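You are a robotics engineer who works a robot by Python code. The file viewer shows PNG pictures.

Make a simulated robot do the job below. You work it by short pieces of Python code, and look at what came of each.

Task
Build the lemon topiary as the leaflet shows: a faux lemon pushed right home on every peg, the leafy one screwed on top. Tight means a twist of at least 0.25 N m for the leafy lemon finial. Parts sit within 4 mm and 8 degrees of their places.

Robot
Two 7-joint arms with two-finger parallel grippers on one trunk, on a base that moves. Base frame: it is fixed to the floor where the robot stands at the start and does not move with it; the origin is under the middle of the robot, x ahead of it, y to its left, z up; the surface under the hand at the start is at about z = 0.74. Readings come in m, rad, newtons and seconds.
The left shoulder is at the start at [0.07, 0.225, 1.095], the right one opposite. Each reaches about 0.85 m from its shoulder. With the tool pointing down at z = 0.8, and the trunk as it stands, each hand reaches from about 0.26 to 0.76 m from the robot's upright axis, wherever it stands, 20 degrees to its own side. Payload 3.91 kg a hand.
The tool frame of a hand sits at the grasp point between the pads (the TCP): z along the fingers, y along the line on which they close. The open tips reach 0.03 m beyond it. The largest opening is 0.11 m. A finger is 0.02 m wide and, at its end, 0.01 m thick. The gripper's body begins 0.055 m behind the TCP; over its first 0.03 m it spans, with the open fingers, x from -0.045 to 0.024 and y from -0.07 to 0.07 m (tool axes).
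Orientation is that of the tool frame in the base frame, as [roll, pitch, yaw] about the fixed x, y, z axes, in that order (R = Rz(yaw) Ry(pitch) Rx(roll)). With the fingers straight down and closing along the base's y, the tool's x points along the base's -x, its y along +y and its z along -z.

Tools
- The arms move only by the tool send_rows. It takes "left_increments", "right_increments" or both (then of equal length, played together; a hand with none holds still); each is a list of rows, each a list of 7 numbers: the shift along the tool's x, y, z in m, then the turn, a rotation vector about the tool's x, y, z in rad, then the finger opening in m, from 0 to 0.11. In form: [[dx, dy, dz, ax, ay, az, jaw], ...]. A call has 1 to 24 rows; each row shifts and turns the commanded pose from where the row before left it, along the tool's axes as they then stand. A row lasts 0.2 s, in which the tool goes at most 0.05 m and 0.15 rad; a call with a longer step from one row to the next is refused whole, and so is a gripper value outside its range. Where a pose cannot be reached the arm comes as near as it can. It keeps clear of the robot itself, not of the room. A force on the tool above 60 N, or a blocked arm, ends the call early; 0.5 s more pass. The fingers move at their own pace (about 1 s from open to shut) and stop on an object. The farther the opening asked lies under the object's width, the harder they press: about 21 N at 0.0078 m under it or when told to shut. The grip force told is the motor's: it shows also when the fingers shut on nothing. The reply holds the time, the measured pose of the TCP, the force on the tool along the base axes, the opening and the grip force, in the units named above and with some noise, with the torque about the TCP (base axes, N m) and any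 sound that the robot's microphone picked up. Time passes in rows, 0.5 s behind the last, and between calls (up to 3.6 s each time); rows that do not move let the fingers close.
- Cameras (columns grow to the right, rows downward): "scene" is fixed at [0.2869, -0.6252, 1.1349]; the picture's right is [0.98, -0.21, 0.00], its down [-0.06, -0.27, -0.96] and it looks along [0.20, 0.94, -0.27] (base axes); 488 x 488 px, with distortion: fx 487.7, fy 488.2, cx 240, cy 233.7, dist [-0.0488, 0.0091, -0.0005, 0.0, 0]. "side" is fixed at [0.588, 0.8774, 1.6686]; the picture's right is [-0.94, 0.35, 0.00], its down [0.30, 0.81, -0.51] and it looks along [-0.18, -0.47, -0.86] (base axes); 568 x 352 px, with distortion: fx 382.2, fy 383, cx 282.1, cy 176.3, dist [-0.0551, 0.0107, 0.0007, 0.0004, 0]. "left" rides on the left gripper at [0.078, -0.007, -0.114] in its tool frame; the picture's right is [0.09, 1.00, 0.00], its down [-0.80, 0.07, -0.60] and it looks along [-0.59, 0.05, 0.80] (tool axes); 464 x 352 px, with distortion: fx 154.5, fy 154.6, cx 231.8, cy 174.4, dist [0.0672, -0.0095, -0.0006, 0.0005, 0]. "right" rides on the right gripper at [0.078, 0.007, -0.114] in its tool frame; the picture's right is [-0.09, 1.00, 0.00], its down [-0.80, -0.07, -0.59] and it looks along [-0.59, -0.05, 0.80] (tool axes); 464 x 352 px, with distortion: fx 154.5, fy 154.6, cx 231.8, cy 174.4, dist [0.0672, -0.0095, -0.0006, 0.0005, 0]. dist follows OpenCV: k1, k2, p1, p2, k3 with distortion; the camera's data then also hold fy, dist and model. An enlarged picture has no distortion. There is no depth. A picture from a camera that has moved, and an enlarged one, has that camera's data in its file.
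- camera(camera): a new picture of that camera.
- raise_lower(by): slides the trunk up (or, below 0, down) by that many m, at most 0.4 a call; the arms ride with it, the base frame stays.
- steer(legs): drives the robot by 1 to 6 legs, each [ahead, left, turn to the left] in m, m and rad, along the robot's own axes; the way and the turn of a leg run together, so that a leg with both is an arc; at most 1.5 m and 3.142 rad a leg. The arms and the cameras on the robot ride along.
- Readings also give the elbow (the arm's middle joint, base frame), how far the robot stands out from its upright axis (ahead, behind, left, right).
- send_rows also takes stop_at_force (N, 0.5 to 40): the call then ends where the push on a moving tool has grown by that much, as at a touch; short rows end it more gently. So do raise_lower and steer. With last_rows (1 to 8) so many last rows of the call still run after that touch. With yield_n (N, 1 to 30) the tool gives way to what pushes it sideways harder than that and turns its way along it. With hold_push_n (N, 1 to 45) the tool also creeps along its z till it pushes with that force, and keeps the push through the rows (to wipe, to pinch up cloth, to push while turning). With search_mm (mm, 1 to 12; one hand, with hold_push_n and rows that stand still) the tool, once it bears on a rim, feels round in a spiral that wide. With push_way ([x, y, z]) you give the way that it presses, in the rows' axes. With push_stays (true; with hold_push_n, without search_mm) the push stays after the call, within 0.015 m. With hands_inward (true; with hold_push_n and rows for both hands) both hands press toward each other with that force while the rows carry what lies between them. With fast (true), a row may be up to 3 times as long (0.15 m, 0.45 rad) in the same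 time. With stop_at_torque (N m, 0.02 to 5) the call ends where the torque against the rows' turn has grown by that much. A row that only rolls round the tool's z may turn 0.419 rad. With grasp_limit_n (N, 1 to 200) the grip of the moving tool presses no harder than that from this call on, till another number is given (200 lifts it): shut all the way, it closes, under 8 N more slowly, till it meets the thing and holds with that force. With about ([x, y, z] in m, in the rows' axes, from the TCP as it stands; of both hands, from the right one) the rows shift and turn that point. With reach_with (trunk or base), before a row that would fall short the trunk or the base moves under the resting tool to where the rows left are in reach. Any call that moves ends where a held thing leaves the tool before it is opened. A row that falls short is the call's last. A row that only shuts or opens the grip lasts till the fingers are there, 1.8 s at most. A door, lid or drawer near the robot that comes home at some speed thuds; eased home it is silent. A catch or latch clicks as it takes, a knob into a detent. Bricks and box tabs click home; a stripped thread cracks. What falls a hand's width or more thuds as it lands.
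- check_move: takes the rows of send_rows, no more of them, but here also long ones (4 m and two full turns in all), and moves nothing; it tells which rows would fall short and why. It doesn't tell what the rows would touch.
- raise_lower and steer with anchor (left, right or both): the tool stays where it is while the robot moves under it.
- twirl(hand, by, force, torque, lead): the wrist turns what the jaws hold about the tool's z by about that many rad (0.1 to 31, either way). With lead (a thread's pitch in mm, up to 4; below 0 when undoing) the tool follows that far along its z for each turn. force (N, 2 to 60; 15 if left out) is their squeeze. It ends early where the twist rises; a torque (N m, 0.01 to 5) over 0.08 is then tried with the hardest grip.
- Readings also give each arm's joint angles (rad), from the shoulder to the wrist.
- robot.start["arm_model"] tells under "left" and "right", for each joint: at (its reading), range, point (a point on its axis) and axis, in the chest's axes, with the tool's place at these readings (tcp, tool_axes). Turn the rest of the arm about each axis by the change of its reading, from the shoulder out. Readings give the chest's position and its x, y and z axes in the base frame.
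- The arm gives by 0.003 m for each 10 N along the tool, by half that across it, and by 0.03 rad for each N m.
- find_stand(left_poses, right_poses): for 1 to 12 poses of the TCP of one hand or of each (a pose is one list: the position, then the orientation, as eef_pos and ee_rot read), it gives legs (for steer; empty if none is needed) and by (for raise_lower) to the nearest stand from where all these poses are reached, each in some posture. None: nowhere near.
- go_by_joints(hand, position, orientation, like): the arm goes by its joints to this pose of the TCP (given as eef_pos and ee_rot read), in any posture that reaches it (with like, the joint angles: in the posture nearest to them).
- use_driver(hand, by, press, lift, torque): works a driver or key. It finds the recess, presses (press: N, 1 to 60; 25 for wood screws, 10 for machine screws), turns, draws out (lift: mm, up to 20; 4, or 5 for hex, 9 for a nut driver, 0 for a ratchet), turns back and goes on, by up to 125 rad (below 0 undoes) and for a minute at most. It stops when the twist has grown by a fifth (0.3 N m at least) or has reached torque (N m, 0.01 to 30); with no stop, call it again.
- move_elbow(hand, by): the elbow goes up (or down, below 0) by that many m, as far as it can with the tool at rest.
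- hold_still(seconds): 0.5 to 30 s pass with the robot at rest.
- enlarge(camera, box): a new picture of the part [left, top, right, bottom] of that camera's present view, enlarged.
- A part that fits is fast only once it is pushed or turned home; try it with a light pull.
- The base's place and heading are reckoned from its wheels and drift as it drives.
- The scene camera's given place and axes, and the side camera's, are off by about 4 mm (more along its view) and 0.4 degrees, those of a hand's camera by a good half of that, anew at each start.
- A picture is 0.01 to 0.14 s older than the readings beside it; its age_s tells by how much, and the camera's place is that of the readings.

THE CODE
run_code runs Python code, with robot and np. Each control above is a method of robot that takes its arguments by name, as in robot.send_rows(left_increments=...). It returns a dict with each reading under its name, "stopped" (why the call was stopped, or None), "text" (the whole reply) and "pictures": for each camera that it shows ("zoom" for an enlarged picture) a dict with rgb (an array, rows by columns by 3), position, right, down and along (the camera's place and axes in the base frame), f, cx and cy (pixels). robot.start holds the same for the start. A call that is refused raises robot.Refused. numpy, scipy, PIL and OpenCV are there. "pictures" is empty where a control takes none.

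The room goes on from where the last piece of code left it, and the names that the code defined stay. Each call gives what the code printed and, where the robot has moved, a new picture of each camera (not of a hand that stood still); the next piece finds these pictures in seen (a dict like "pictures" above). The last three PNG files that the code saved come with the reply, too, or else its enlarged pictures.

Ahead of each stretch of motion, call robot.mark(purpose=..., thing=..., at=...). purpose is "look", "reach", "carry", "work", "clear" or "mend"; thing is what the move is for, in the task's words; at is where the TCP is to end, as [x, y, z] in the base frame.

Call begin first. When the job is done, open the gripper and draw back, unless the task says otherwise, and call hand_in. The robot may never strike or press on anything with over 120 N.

Request:
begin()

```text
The code runs in /workdir/runs/start0.
clock: 0.0
left_eef_pos: [0.4129, 0.484, 1.0979]
left_ee_rot: [-3.141, -0.001, 3.14]
left_wrist_force: [0.2, 0.7, -0.5]
left_wrist_torque: [-0.01, 0.02, -0.03]
left_opening: 0.1101
left_finger_force: 0.1
left_joint angles: [-0.129, 2.525, 0.012, 1.494, -1.464, 0.955, 1.623]
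left_elbow: [0.1211, 0.3976, 1.336]
right_eef_pos: [0.4748, 0.058, 1.1331]
right_ee_rot: [-3.139, -0.002, -3.14]
right_wrist_force: [-0.3, 0.8, -1.3]
right_wrist_torque: [-0.01, 0.01, 0.01]
right_opening: 0.1098
right_finger_force: 0.0
right_joint angles: [2.784, -0.204, -2.438, 1.323, -0.492, 1.395, -2.904]
right_elbow: [0.1848, -0.1503, 1.3625]
trunk travel left (down, up): [-0.59, 0.35]
robot x, y, heading: [-0.003, 0.0006, -0.004]
stands out: [0.519, 0.265, 0.553, 0.288]
chest position: [0.0028, 0.0028, 1.0944]
chest axes: [[1.0, 0.0, -0.0033], [0.0, 1.0, -0.0022], [0.0033, 0.0022, 1.0]]
at 0 s; pictures: scene, right, left, side
```

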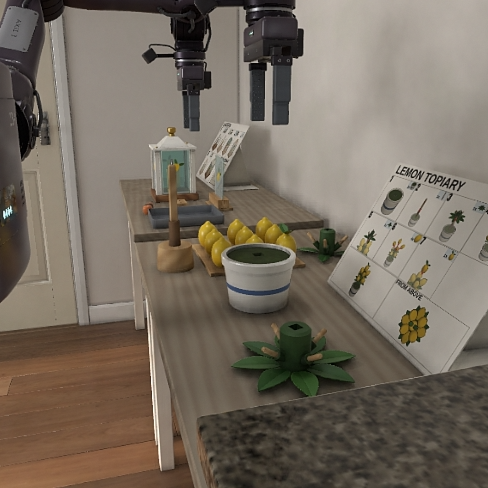

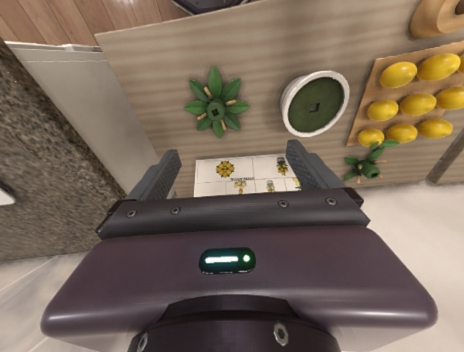

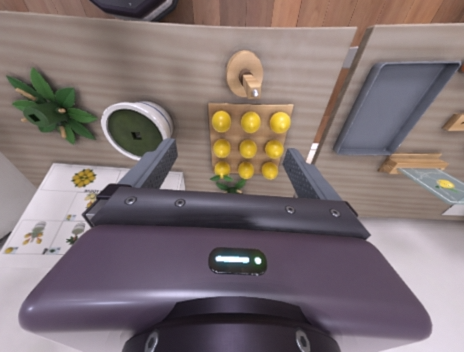

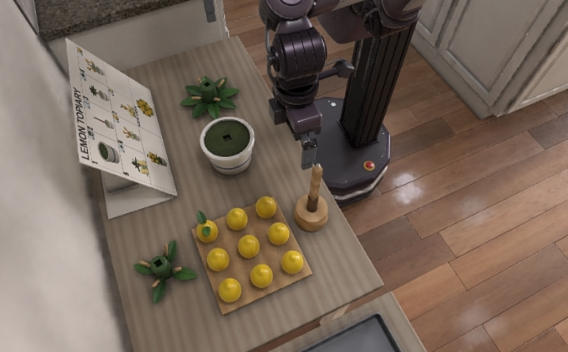

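```python
import os
from PIL import Image
print(robot.start.keys())
print(robot.start['arm_model'])
for k,v in robot.start['pictures'].items():
    print(k,{a:(b if a!='rgb' else b.shape) for a,b in v.items()})
def zoom(cam,box,name=None):
    r=robot.enlarge(camera=cam,box=box)
    p=r['pictures']['zoom']
    if name: Image.fromarray(p['rgb']).save(name+'.png')
    return p
z1=zoom('scene',[325,155,488,375],'z1')
z2=zoom('scene',[360,160,488,288],'z2')
z3=zoom('scene',[325,235,465,375],'z3')
print({a:(b if a!='rgb' else b.shape) for a,b in z1.items()})
```

```text
dict_keys(['stopped', 'text', 'clock', 'left_eef_pos', 'left_ee_rot', 'left_wrist_force', 'left_wrist_torque', 'left_opening', 'left_finger_force', 'left_joint angles', 'left_elbow', 'right_eef_pos', 'right_ee_rot', 'right_wrist_force', 'right_wrist_torque', 'right_opening', 'right_finger_force', 'right_joint angles', 'right_elbow', 'trunk travel left (down, up)', 'robot x, y, heading', 'stands out', 'chest position', 'chest axes', 'pictures', 'arm_model'])
{'left': {'at': [-0.12863, 2.52584, 0.01152, 1.49418, -1.46381, 0.954, 1.62333], 'range': [[-1.15192, 2.96706], [-0.40143, 2.56563], [-2.56563, 2.56563], [0.03491, 2.51327], [-1.46608, 1.46608], [-2.00713, 2.00713], [-3.00197, 3.00197]], 'point': [[0.0663, 0.1526, 0.0008], [0.0663, 0.2226, 0.0009], [0.0755, 0.2744, 0.0739], [0.1168, 0.3952, 0.2419], [0.4017, 0.4167, 0.2423], [0.4052, 0.4779, 0.1991], [0.4055, 0.4781, 0.1441]], 'axis': [[0.0, -1.0, -0.0022], [0.9922, 0.0003, -0.125], [-0.102, -0.5759, -0.8112], [-0.0609, 0.8175, -0.5727], [-0.0257, -0.5749, -0.8178], [-0.9986, 0.0525, -0.0055], [-0.0057, -0.0034, 1.0]], 'slides': [False, False, False, False, False, False, False], 'tcp': [0.4062, 0.4786, 0.0091], 'tool_axes': [[-1.0, 0.0, -0.0057], [0.0, 1.0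, 0.0034], [0.0057, 0.0034, -1.0]]}, 'right': {'at': [2.78363, -0.2042, -2.4384, 1.32279, -0.49131, 1.39417, -2.90353], 'range': [[-1.15192, 2.96706], [-0.40143, 2.56563], [-2.56563, 2.56563], [0.03491, 2.51327], [-1.46608, 1.46608], [-2.00713, 2.00713], [-3.00197, 3.00197]], 'point': [[0.0663, -0.1574, 0.0001], [0.0663, -0.2274, -0.0001], [0.0969, -0.2093, 0.0826], [0.1817, -0.1545, 0.2678], [0.3939, 0.0355, 0.245], [0.4657, 0.053, 0.2323], [0.466, 0.0531, 0.1773]], 'axis': [[0.0, -1.0, -0.0022], [0.9378, 0.0008, -0.3472], [0.34, 0.2007, 0.9187], [-0.6601, 0.7468, 0.0811], [0.1652, 0.0389, 0.9855], [-0.2362, 0.9717, 0.0012], [0.0056, 0.0026, -1.0]], 'slides': [False, False, False, False, False, False, False], 'tcp': [0.4668, 0.0535, 0.0423], 'tool_axes': [[-1.0, -0.0003, -0.0056], [-0.0004, 1.0, 0.0026], [0.0056, 0.0026, -1.0]]}}
scene {'position': array([ 0.2869, -0.6252,  1.1349]), 'right': array([ 0.9778, -0.2097,  0.    ]), 'down': array([-0.057 , -0.2661, -0.9623]), 'along': array([ 0.2018,  0.9409, -0.2721]), 'f': 487.7, 'cx': 240.0, 'cy': 233.7, 'fy': 488.2, 'dist': array([-0.0488,  0.0091, -0.0005,  0.    ,  0.    ]), 'model': 'radial', 'age_s': 0.038, 'rgb': (488, 488, 3)}
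right {'position': array([0.3975, 0.0648, 1.2477]), 'right': array([ 0.0884,  0.996 , -0.001 ]), 'down': array([ 0.8011, -0.0705,  0.5944]), 'along': array([ 0.592 , -0.0533, -0.8042]), 'f': 154.5, 'cx': 231.8, 'cy': 174.4, 'fy': 154.6, 'dist': array([ 0.0672, -0.0095, -0.0006,  0.0005,  0.    ]), 'model': 'radial', 'age_s': 0.016, 'rgb': (352, 464, 3)}
left {'position': array([0.3361, 0.477 , 1.212 ]), 'right': array([-8.840e-02,  9.961e-01, -9.000e-04]), 'down': array([0.8017, 0.0716, 0.5935]), 'along': array([ 0.5912,  0.0518, -0.8048]), 'f': 154.5, 'cx': 231.8, 'cy': 174.4, 'fy': 154.6, 'dist': array([ 0.0672, -0.0095, -0.0006,  0.0005,  0.    ]), 'model': 'radial', 'age_s': 0.019, 'rgb': (352, 464, 3)}
side {'position': array([0.588 , 0.8774, 1.6686]), 'right': array([-0.9357,  0.3528,  0.    ]), 'down': array([ 0.3043,  0.8071, -0.506 ]), 'along': array([-0.1785, -0.4735, -0.8625]), 'f': 382.2, 'cx': 282.1, 'cy': 176.3, 'fy': 383.0, 'dist': array([-0.0551,  0.0107,  0.0007,  0.0004,  0.    ]), 'model': 'radial', 'age_s': 0.045, 'rgb': (352, 568, 3)}
{'position': array([ 0.2869, -0.6252,  1.1349]), 'right': array([ 0.9778, -0.2097,  0.    ]), 'down': array([-0.057 , -0.2661, -0.9623]), 'along': array([ 0.2018,  0.9409, -0.2721]), 'f': 1066.2, 'cx': -84.9, 'cy': 174.0, 'age_s': 0.038, 'rgb': (488, 488, 3)}
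at 0 s; pictures: z1.png, z2.png, z3.png
```

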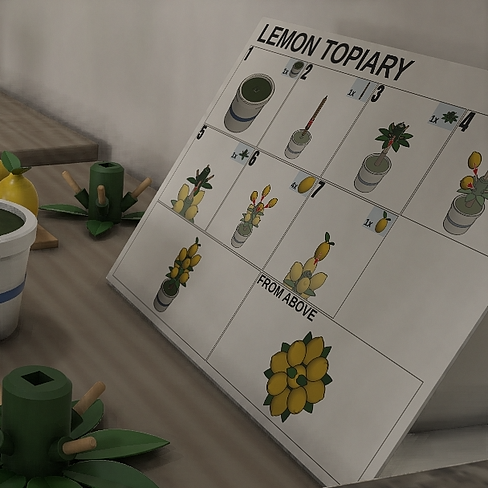

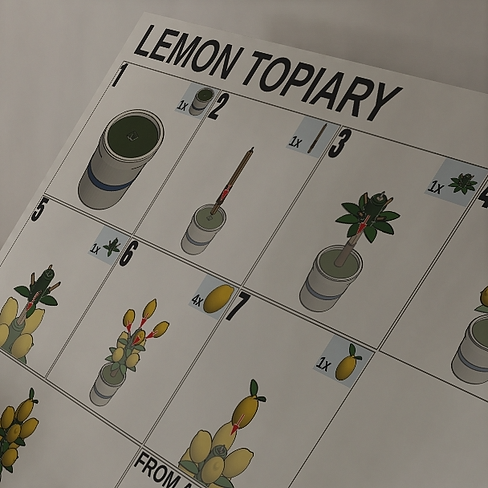

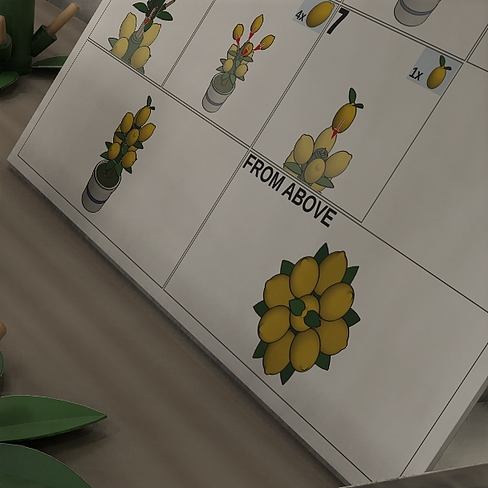

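```python
import cv2
def big(p,name,s=2,gain=1.0):
    im=np.clip(p['rgb'].astype(float)*gain,0,255).astype(np.uint8)
    Image.fromarray(im).resize((int(im.shape[1]*s),int(im.shape[0]*s)),Image.LANCZOS).save(name+'.png')
big(zoom('scene',[378,175,448,245]),'a',2,1.5)
big(zoom('scene',[424,185,488,265]),'b',2,1.5)
big(zoom('scene',[350,215,430,295]),'c',2,1.5)
```

```text
at 0 s; pictures: a.png, b.png, c.png
```

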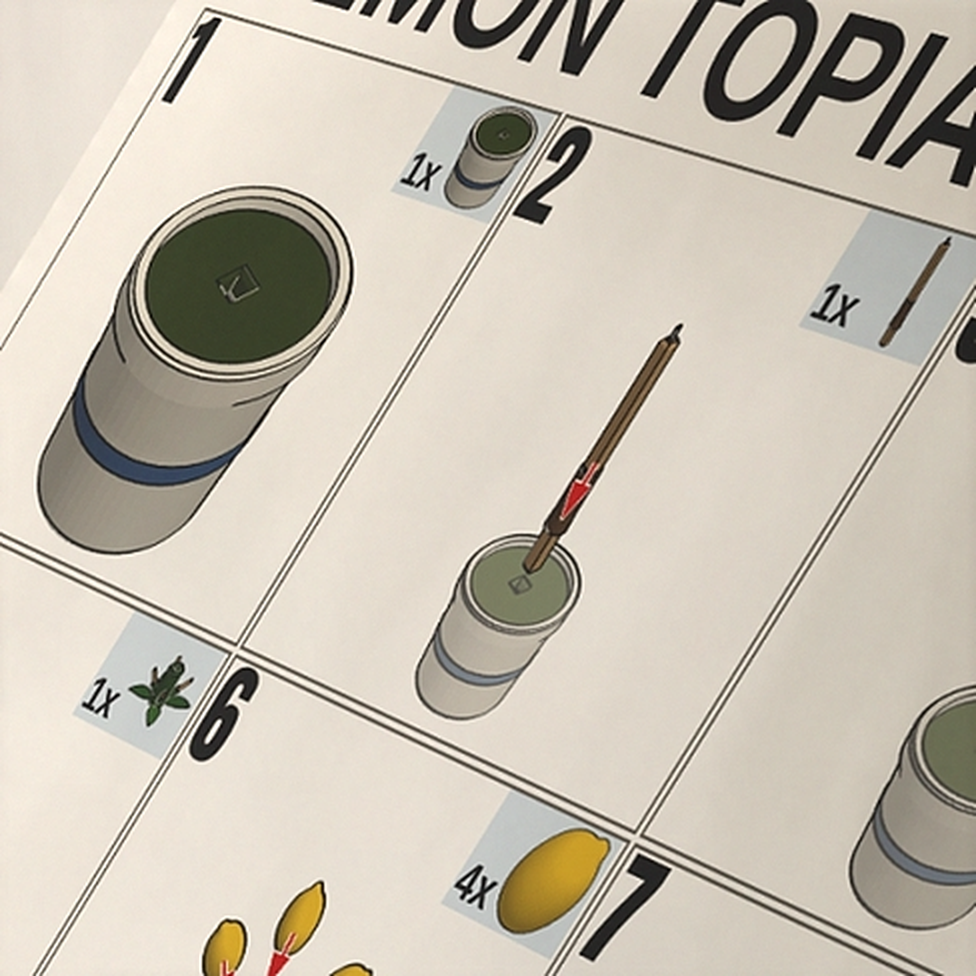

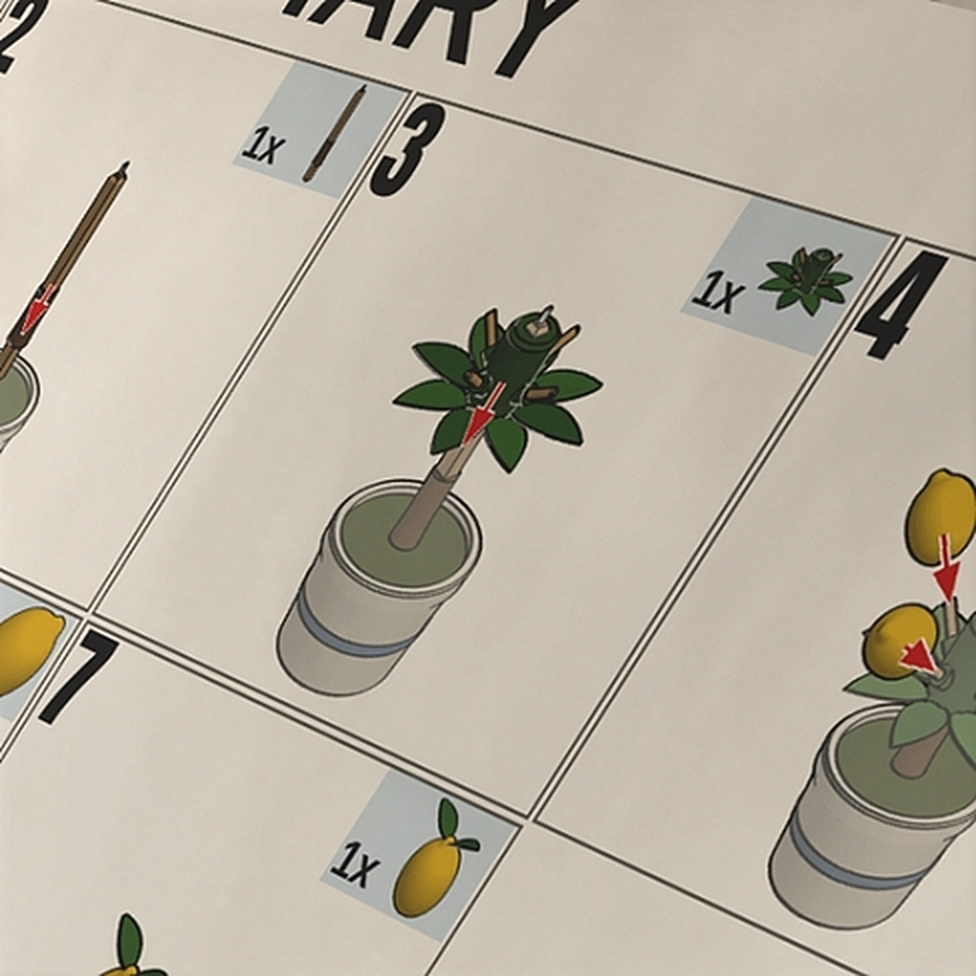

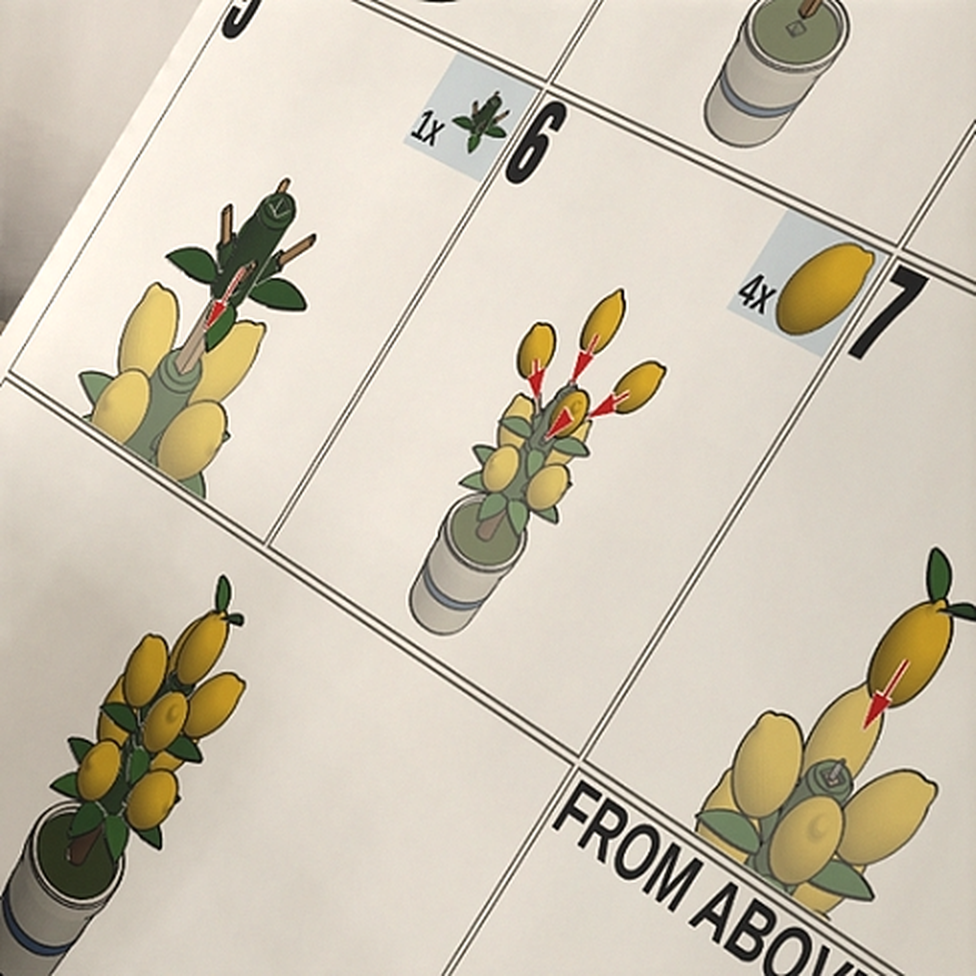

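```python
big(zoom('side',[60,30,190,200]),'a',2.5,1.1)
big(zoom('side',[70,45,140,115]),'b',2.5,1.1)
big(zoom('side',[90,90,170,170]),'c',2.5,1.1)
```

```text
at 0 s; pictures: a.png, b.png, c.png
```

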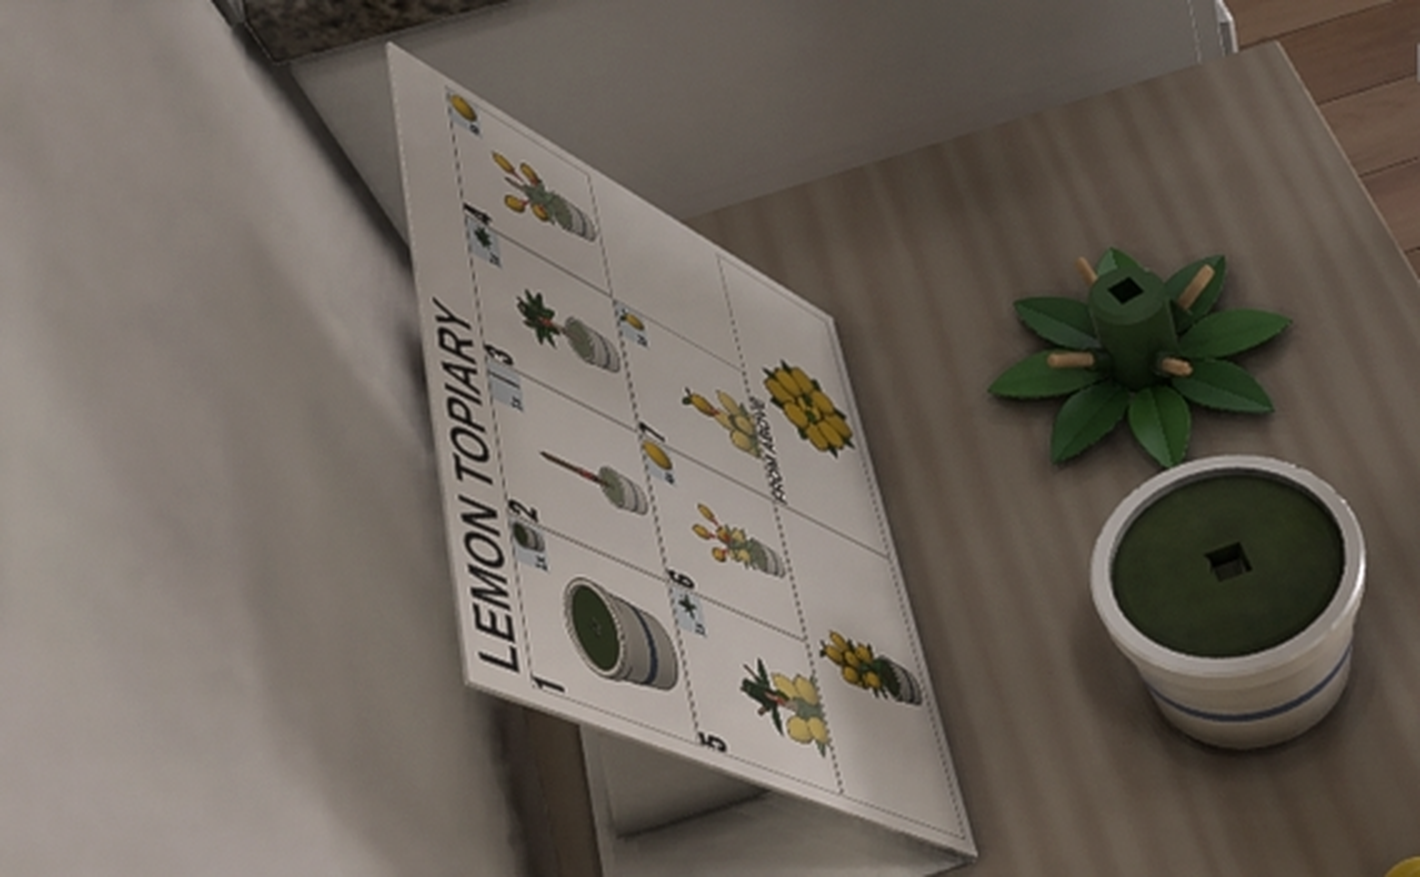

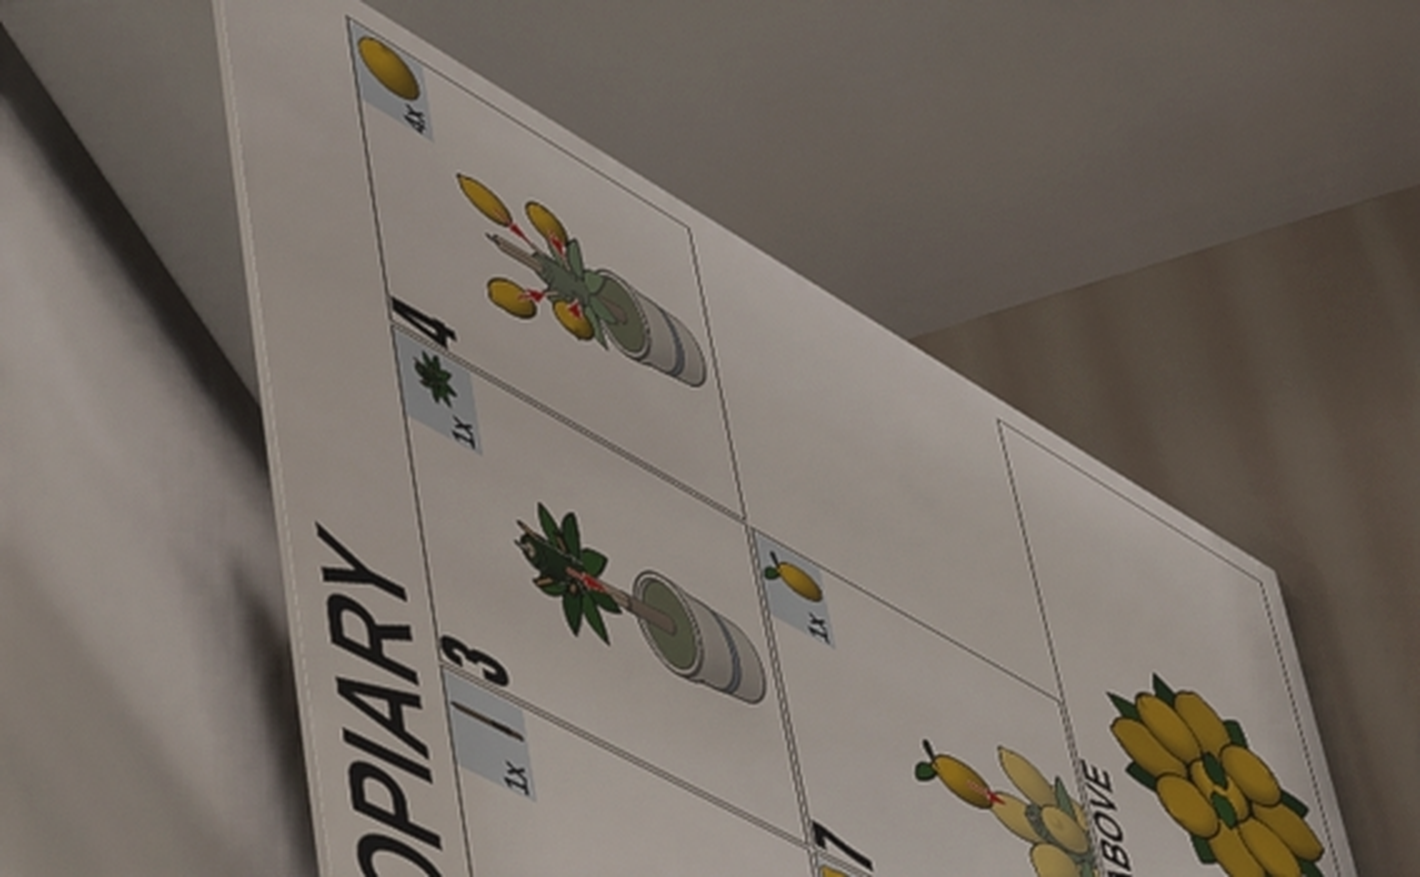

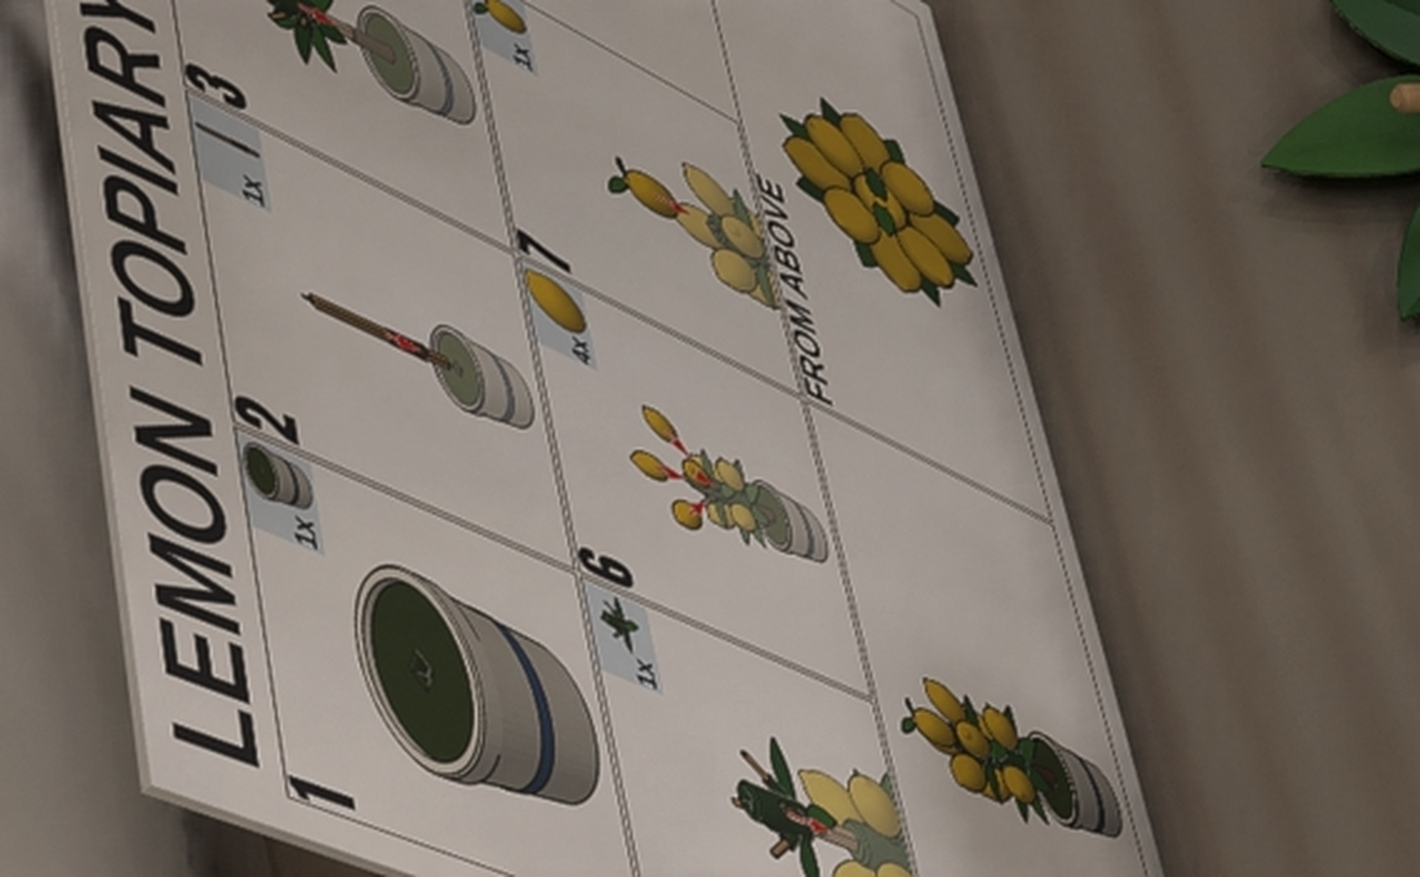

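```python
Z={}
Z['s_stem']=zoom('scene',[115,155,235,275]); big(Z['s_stem'],'a',2,1.4)
Z['s_pot']=zoom('scene',[215,230,305,320]); big(Z['s_pot'],'b',2,1.4)
Z['s_c1']=zoom('scene',[228,290,358,420]); big(Z['s_c1'],'c',2,1.4)
```

```text
at 0 s; pictures: a.png, b.png, c.png
```

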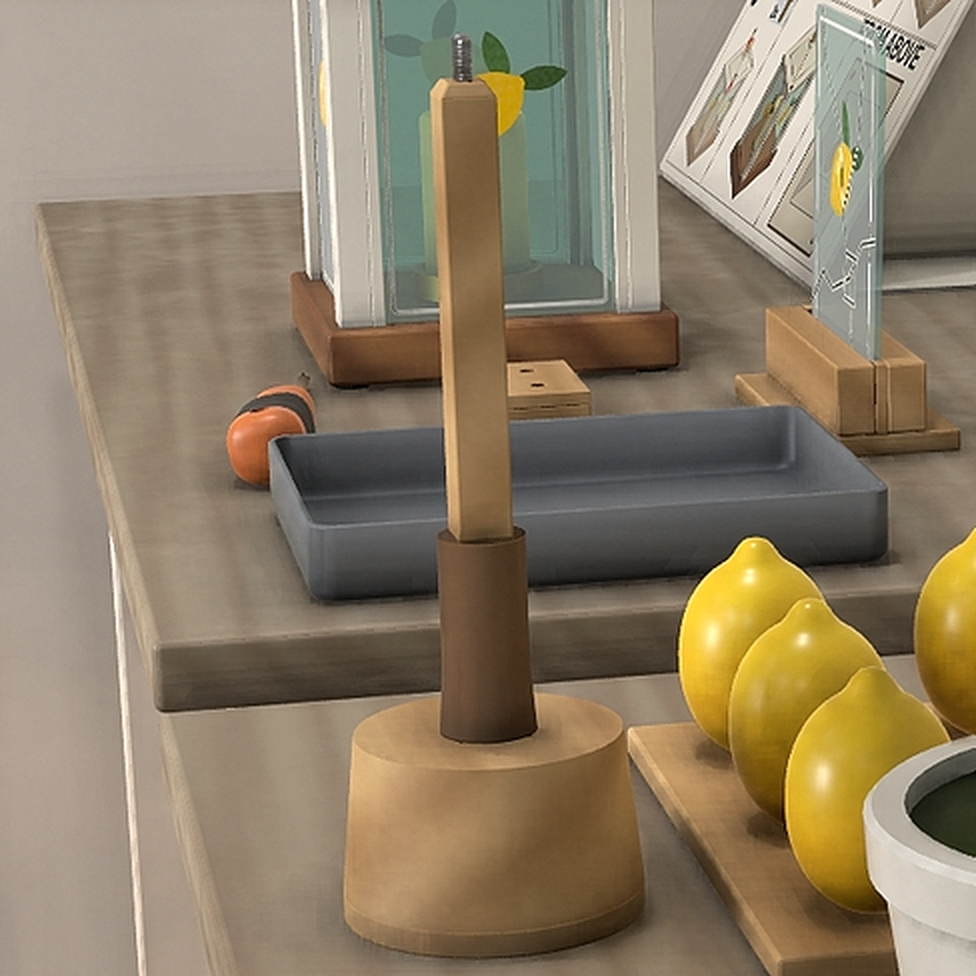

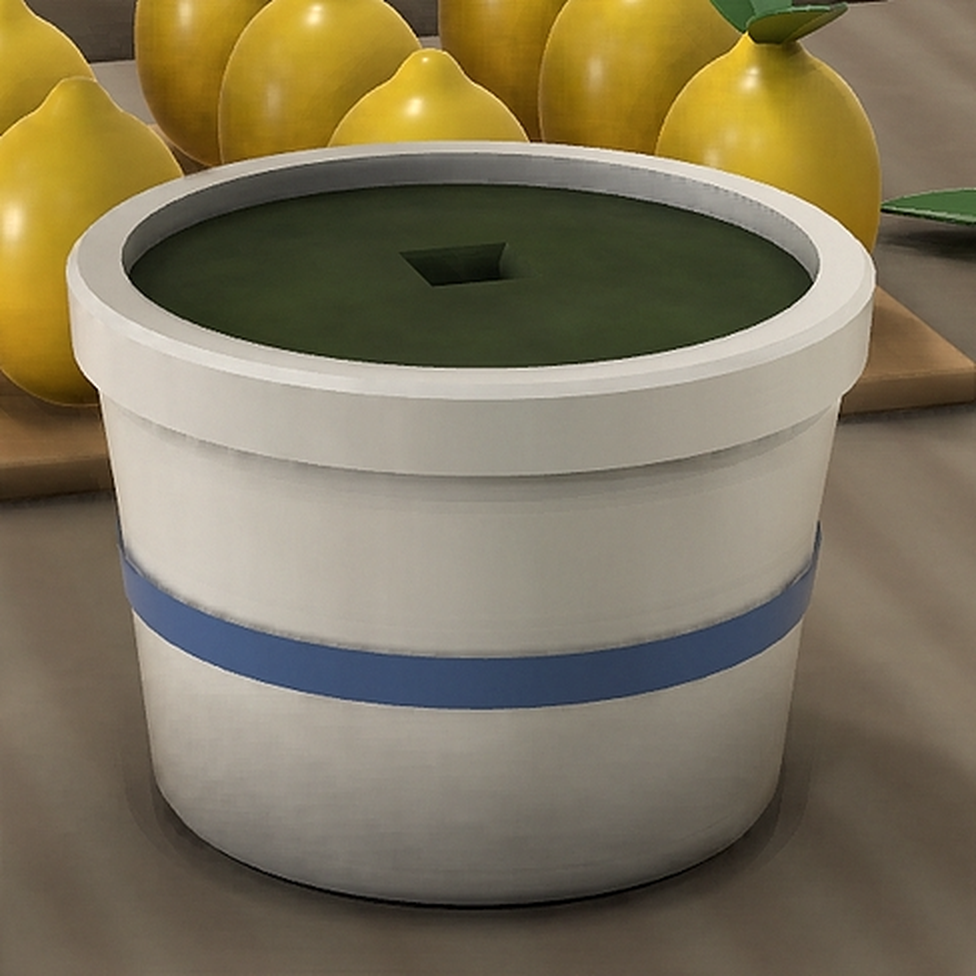

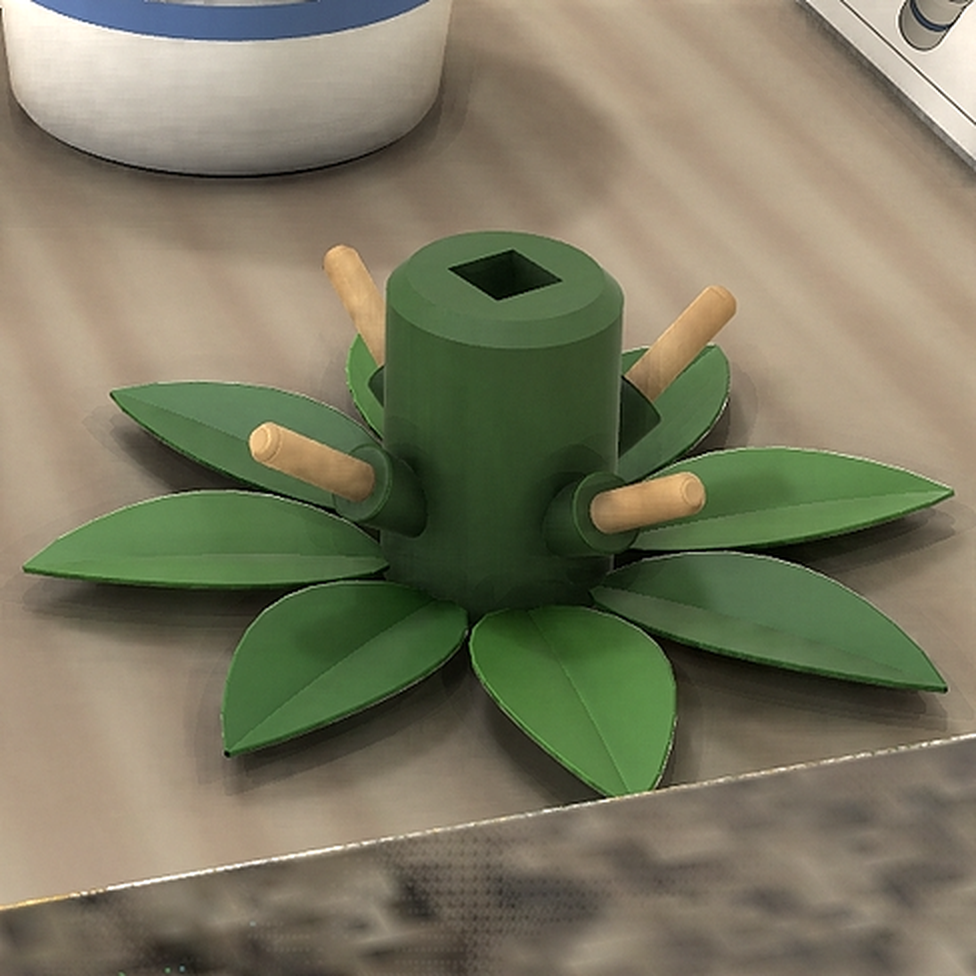

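```python
Z['d_stem']=zoom('side',[270,155,350,235]); big(Z['d_stem'],'a',2,1.3)
Z['d_tray']=zoom('side',[180,185,320,320]); big(Z['d_tray'],'b',2,1.3)
Z['d_c2']=zoom('side',[125,235,205,310]); big(Z['d_c2'],'c',2,1.3)
```

```text
at 0 s; pictures: a.png, b.png, c.png
```

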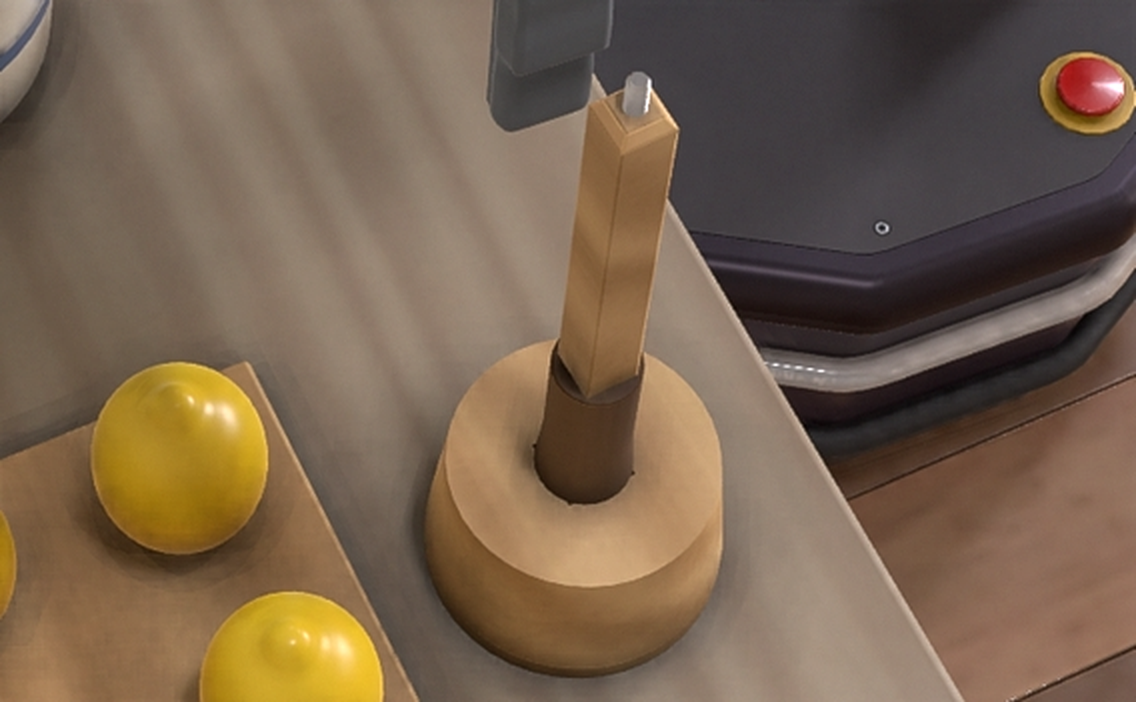

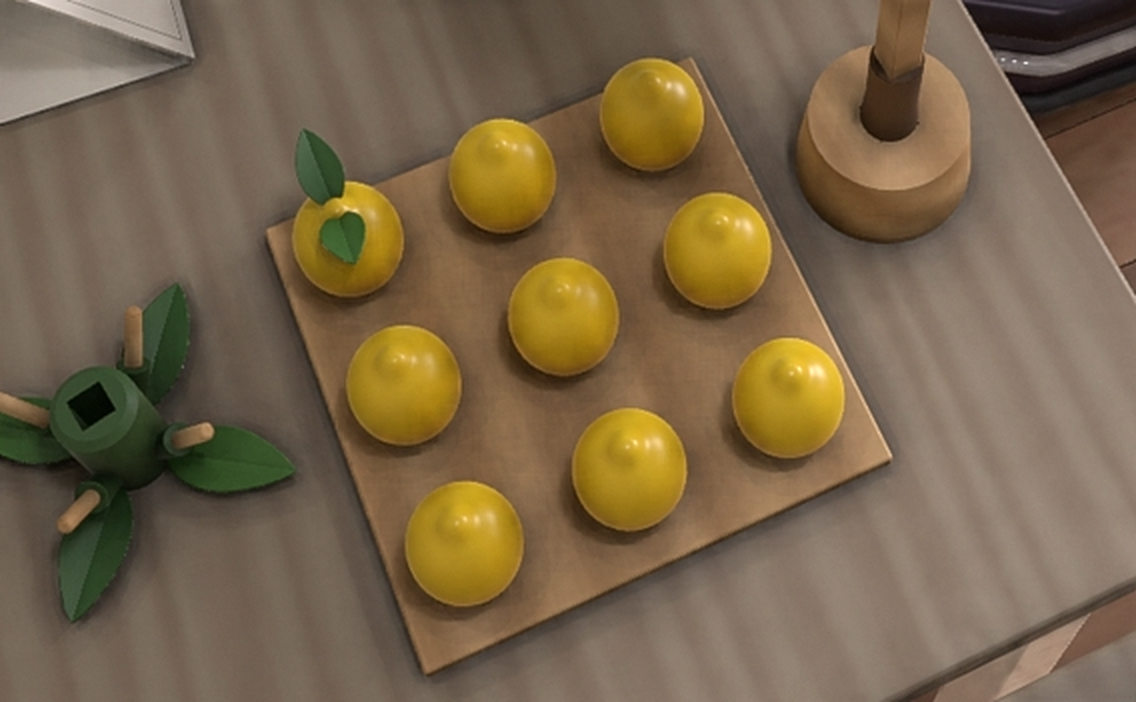

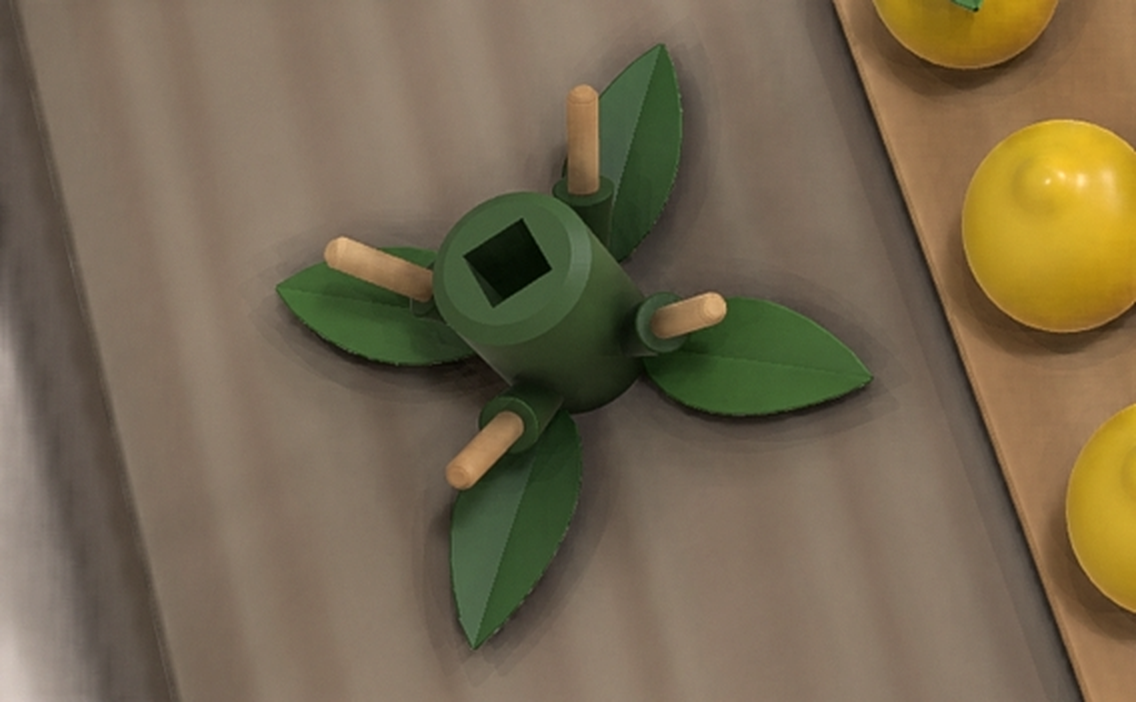

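```python
Z['l_stem']=zoom('left',[205,40,285,110]); big(Z['l_stem'],'a',2,1.0)
Z['l_tray']=zoom('left',[195,95,305,200]); big(Z['l_tray'],'b',2,1.0)
Z['l_pot']=zoom('left',[95,95,180,165]); big(Z['l_pot'],'c',2,1.2)
```

```text
at 0 s; pictures: a.png, b.png, c.png
```

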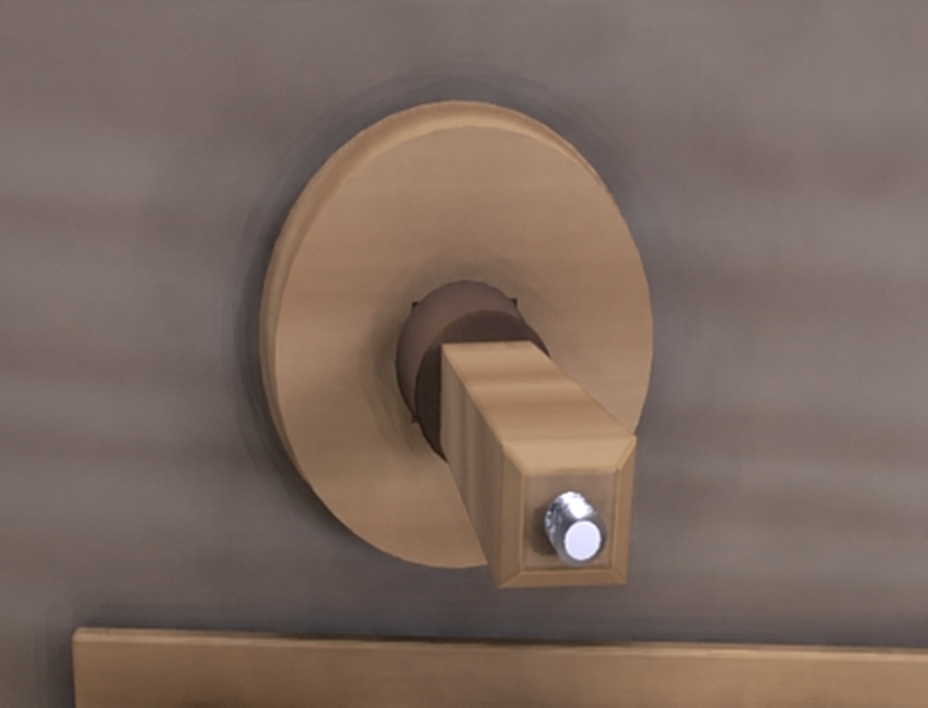

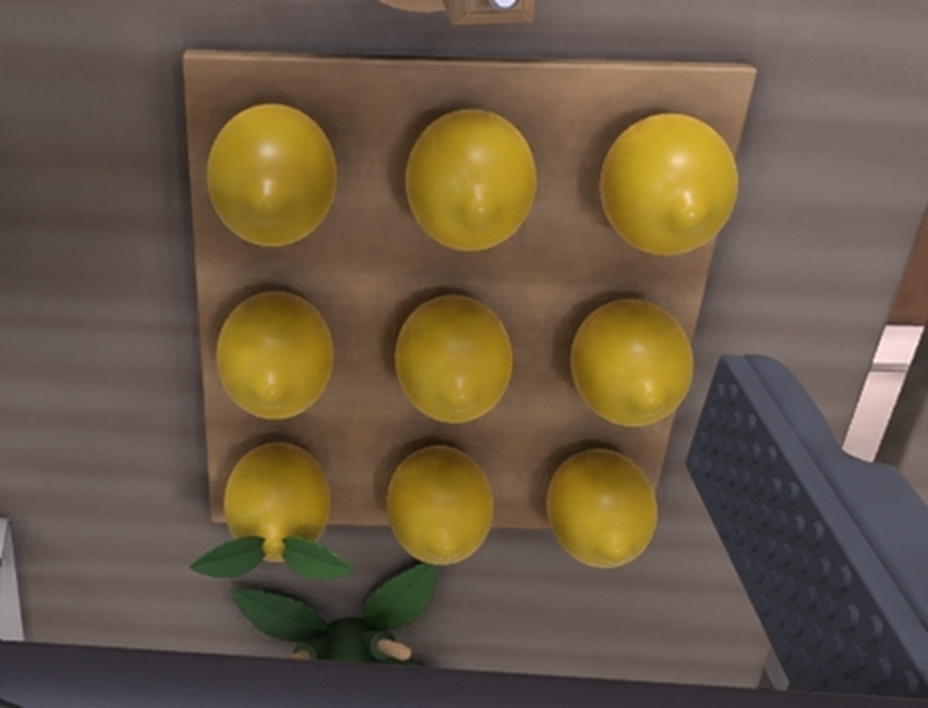

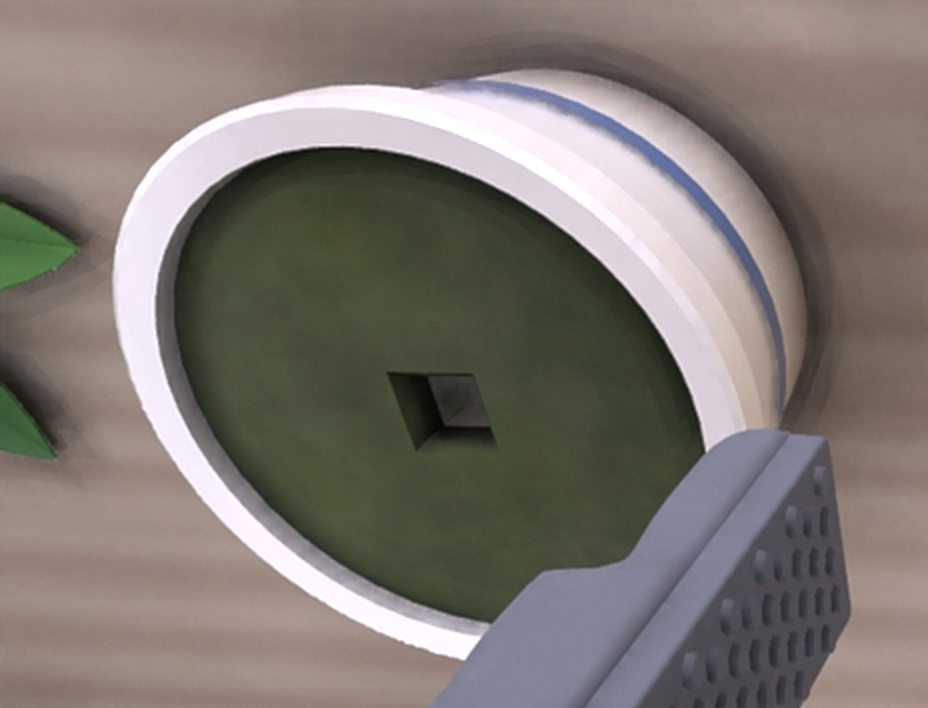

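```python
Z['r_c1']=zoom('right',[175,62,260,142]); big(Z['r_c1'],'a',2,1.2)
Z['r_pot']=zoom('right',[270,65,360,142]); big(Z['r_pot'],'b',2,1.2)
Z['r_tray']=zoom('right',[330,30,464,190]); big(Z['r_tray'],'c',2,1.1)
```

```text
at 0 s; pictures: a.png, b.png, c.png
```

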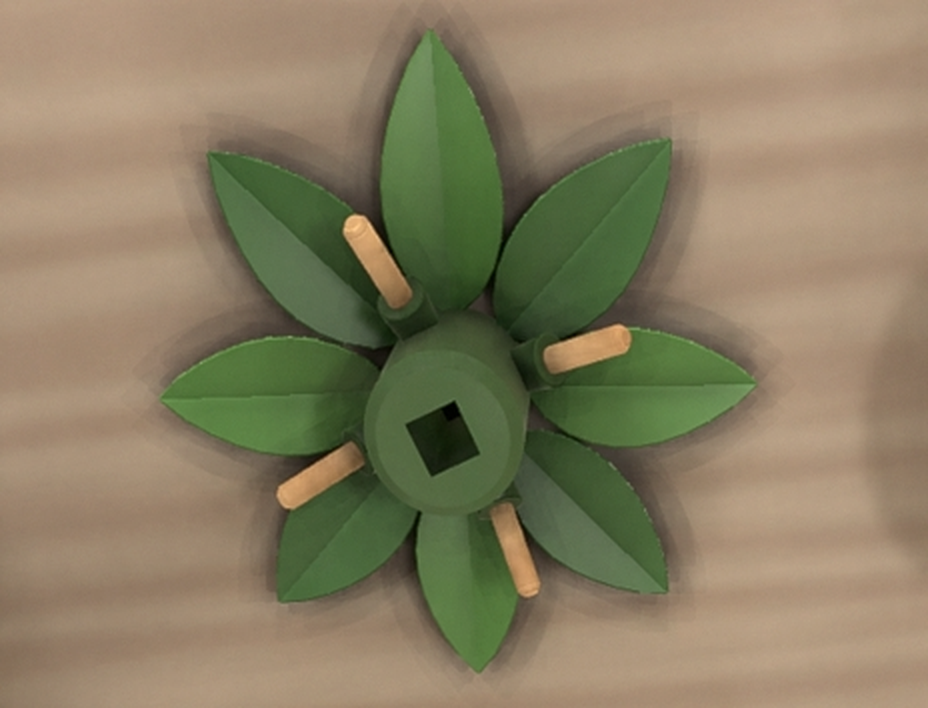

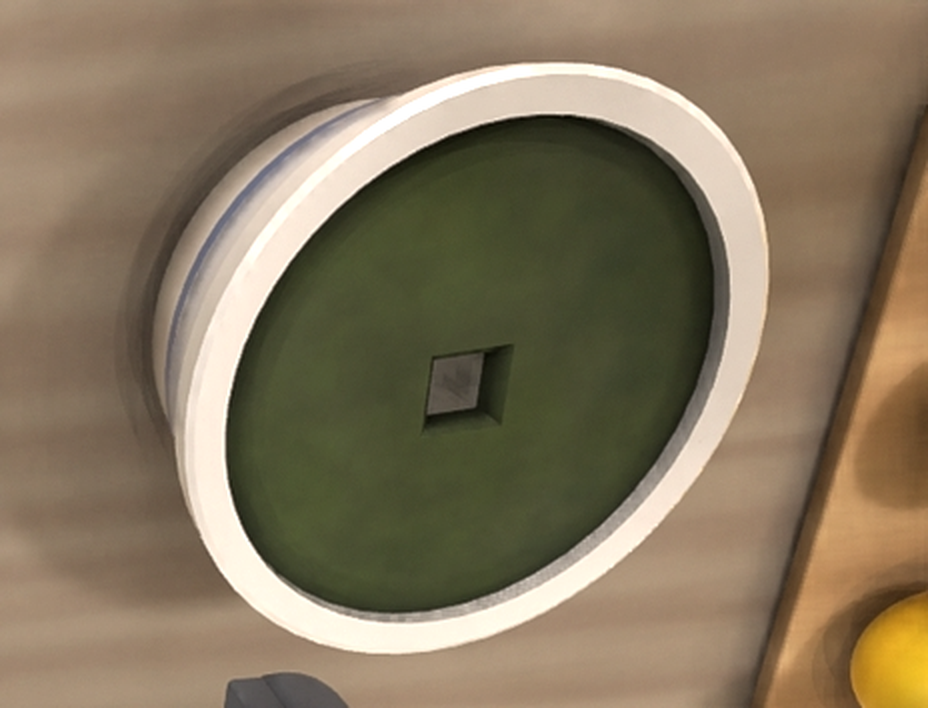

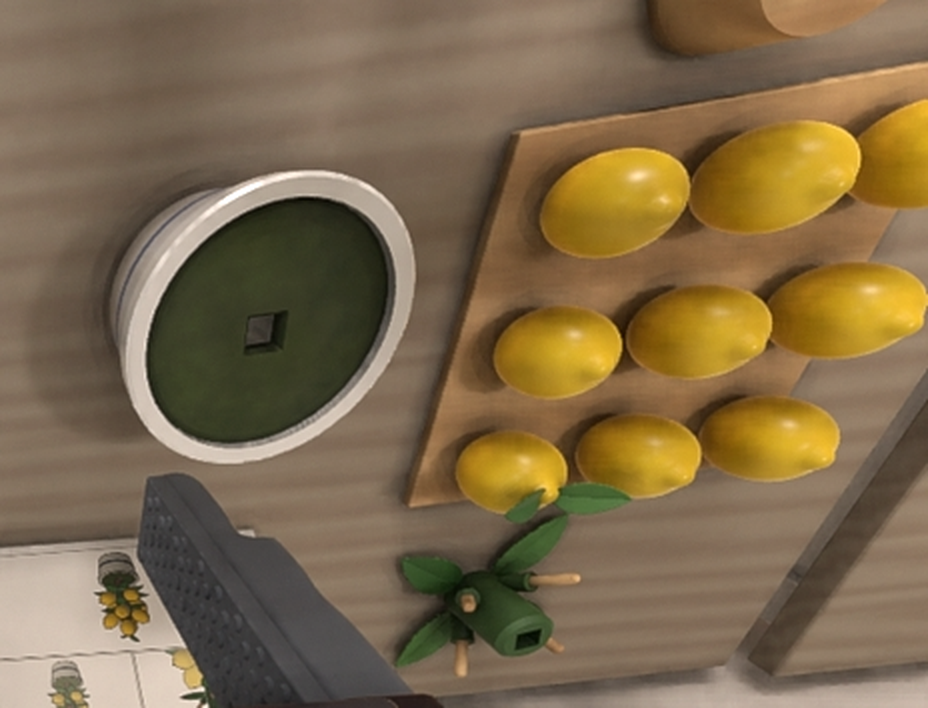

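```python
Z['d_pot']=zoom('side',[185,112,275,178]); big(Z['d_pot'],'a',2,1.4)
Z['d_c1']=zoom('side',[165,68,255,126]); big(Z['d_c1'],'b',2,1.4)
Z['s_c2']=zoom('scene',[280,205,360,285]); big(Z['s_c2'],'c',2,1.6)
```

```text
at 0 s; pictures: a.png, b.png, c.png
```

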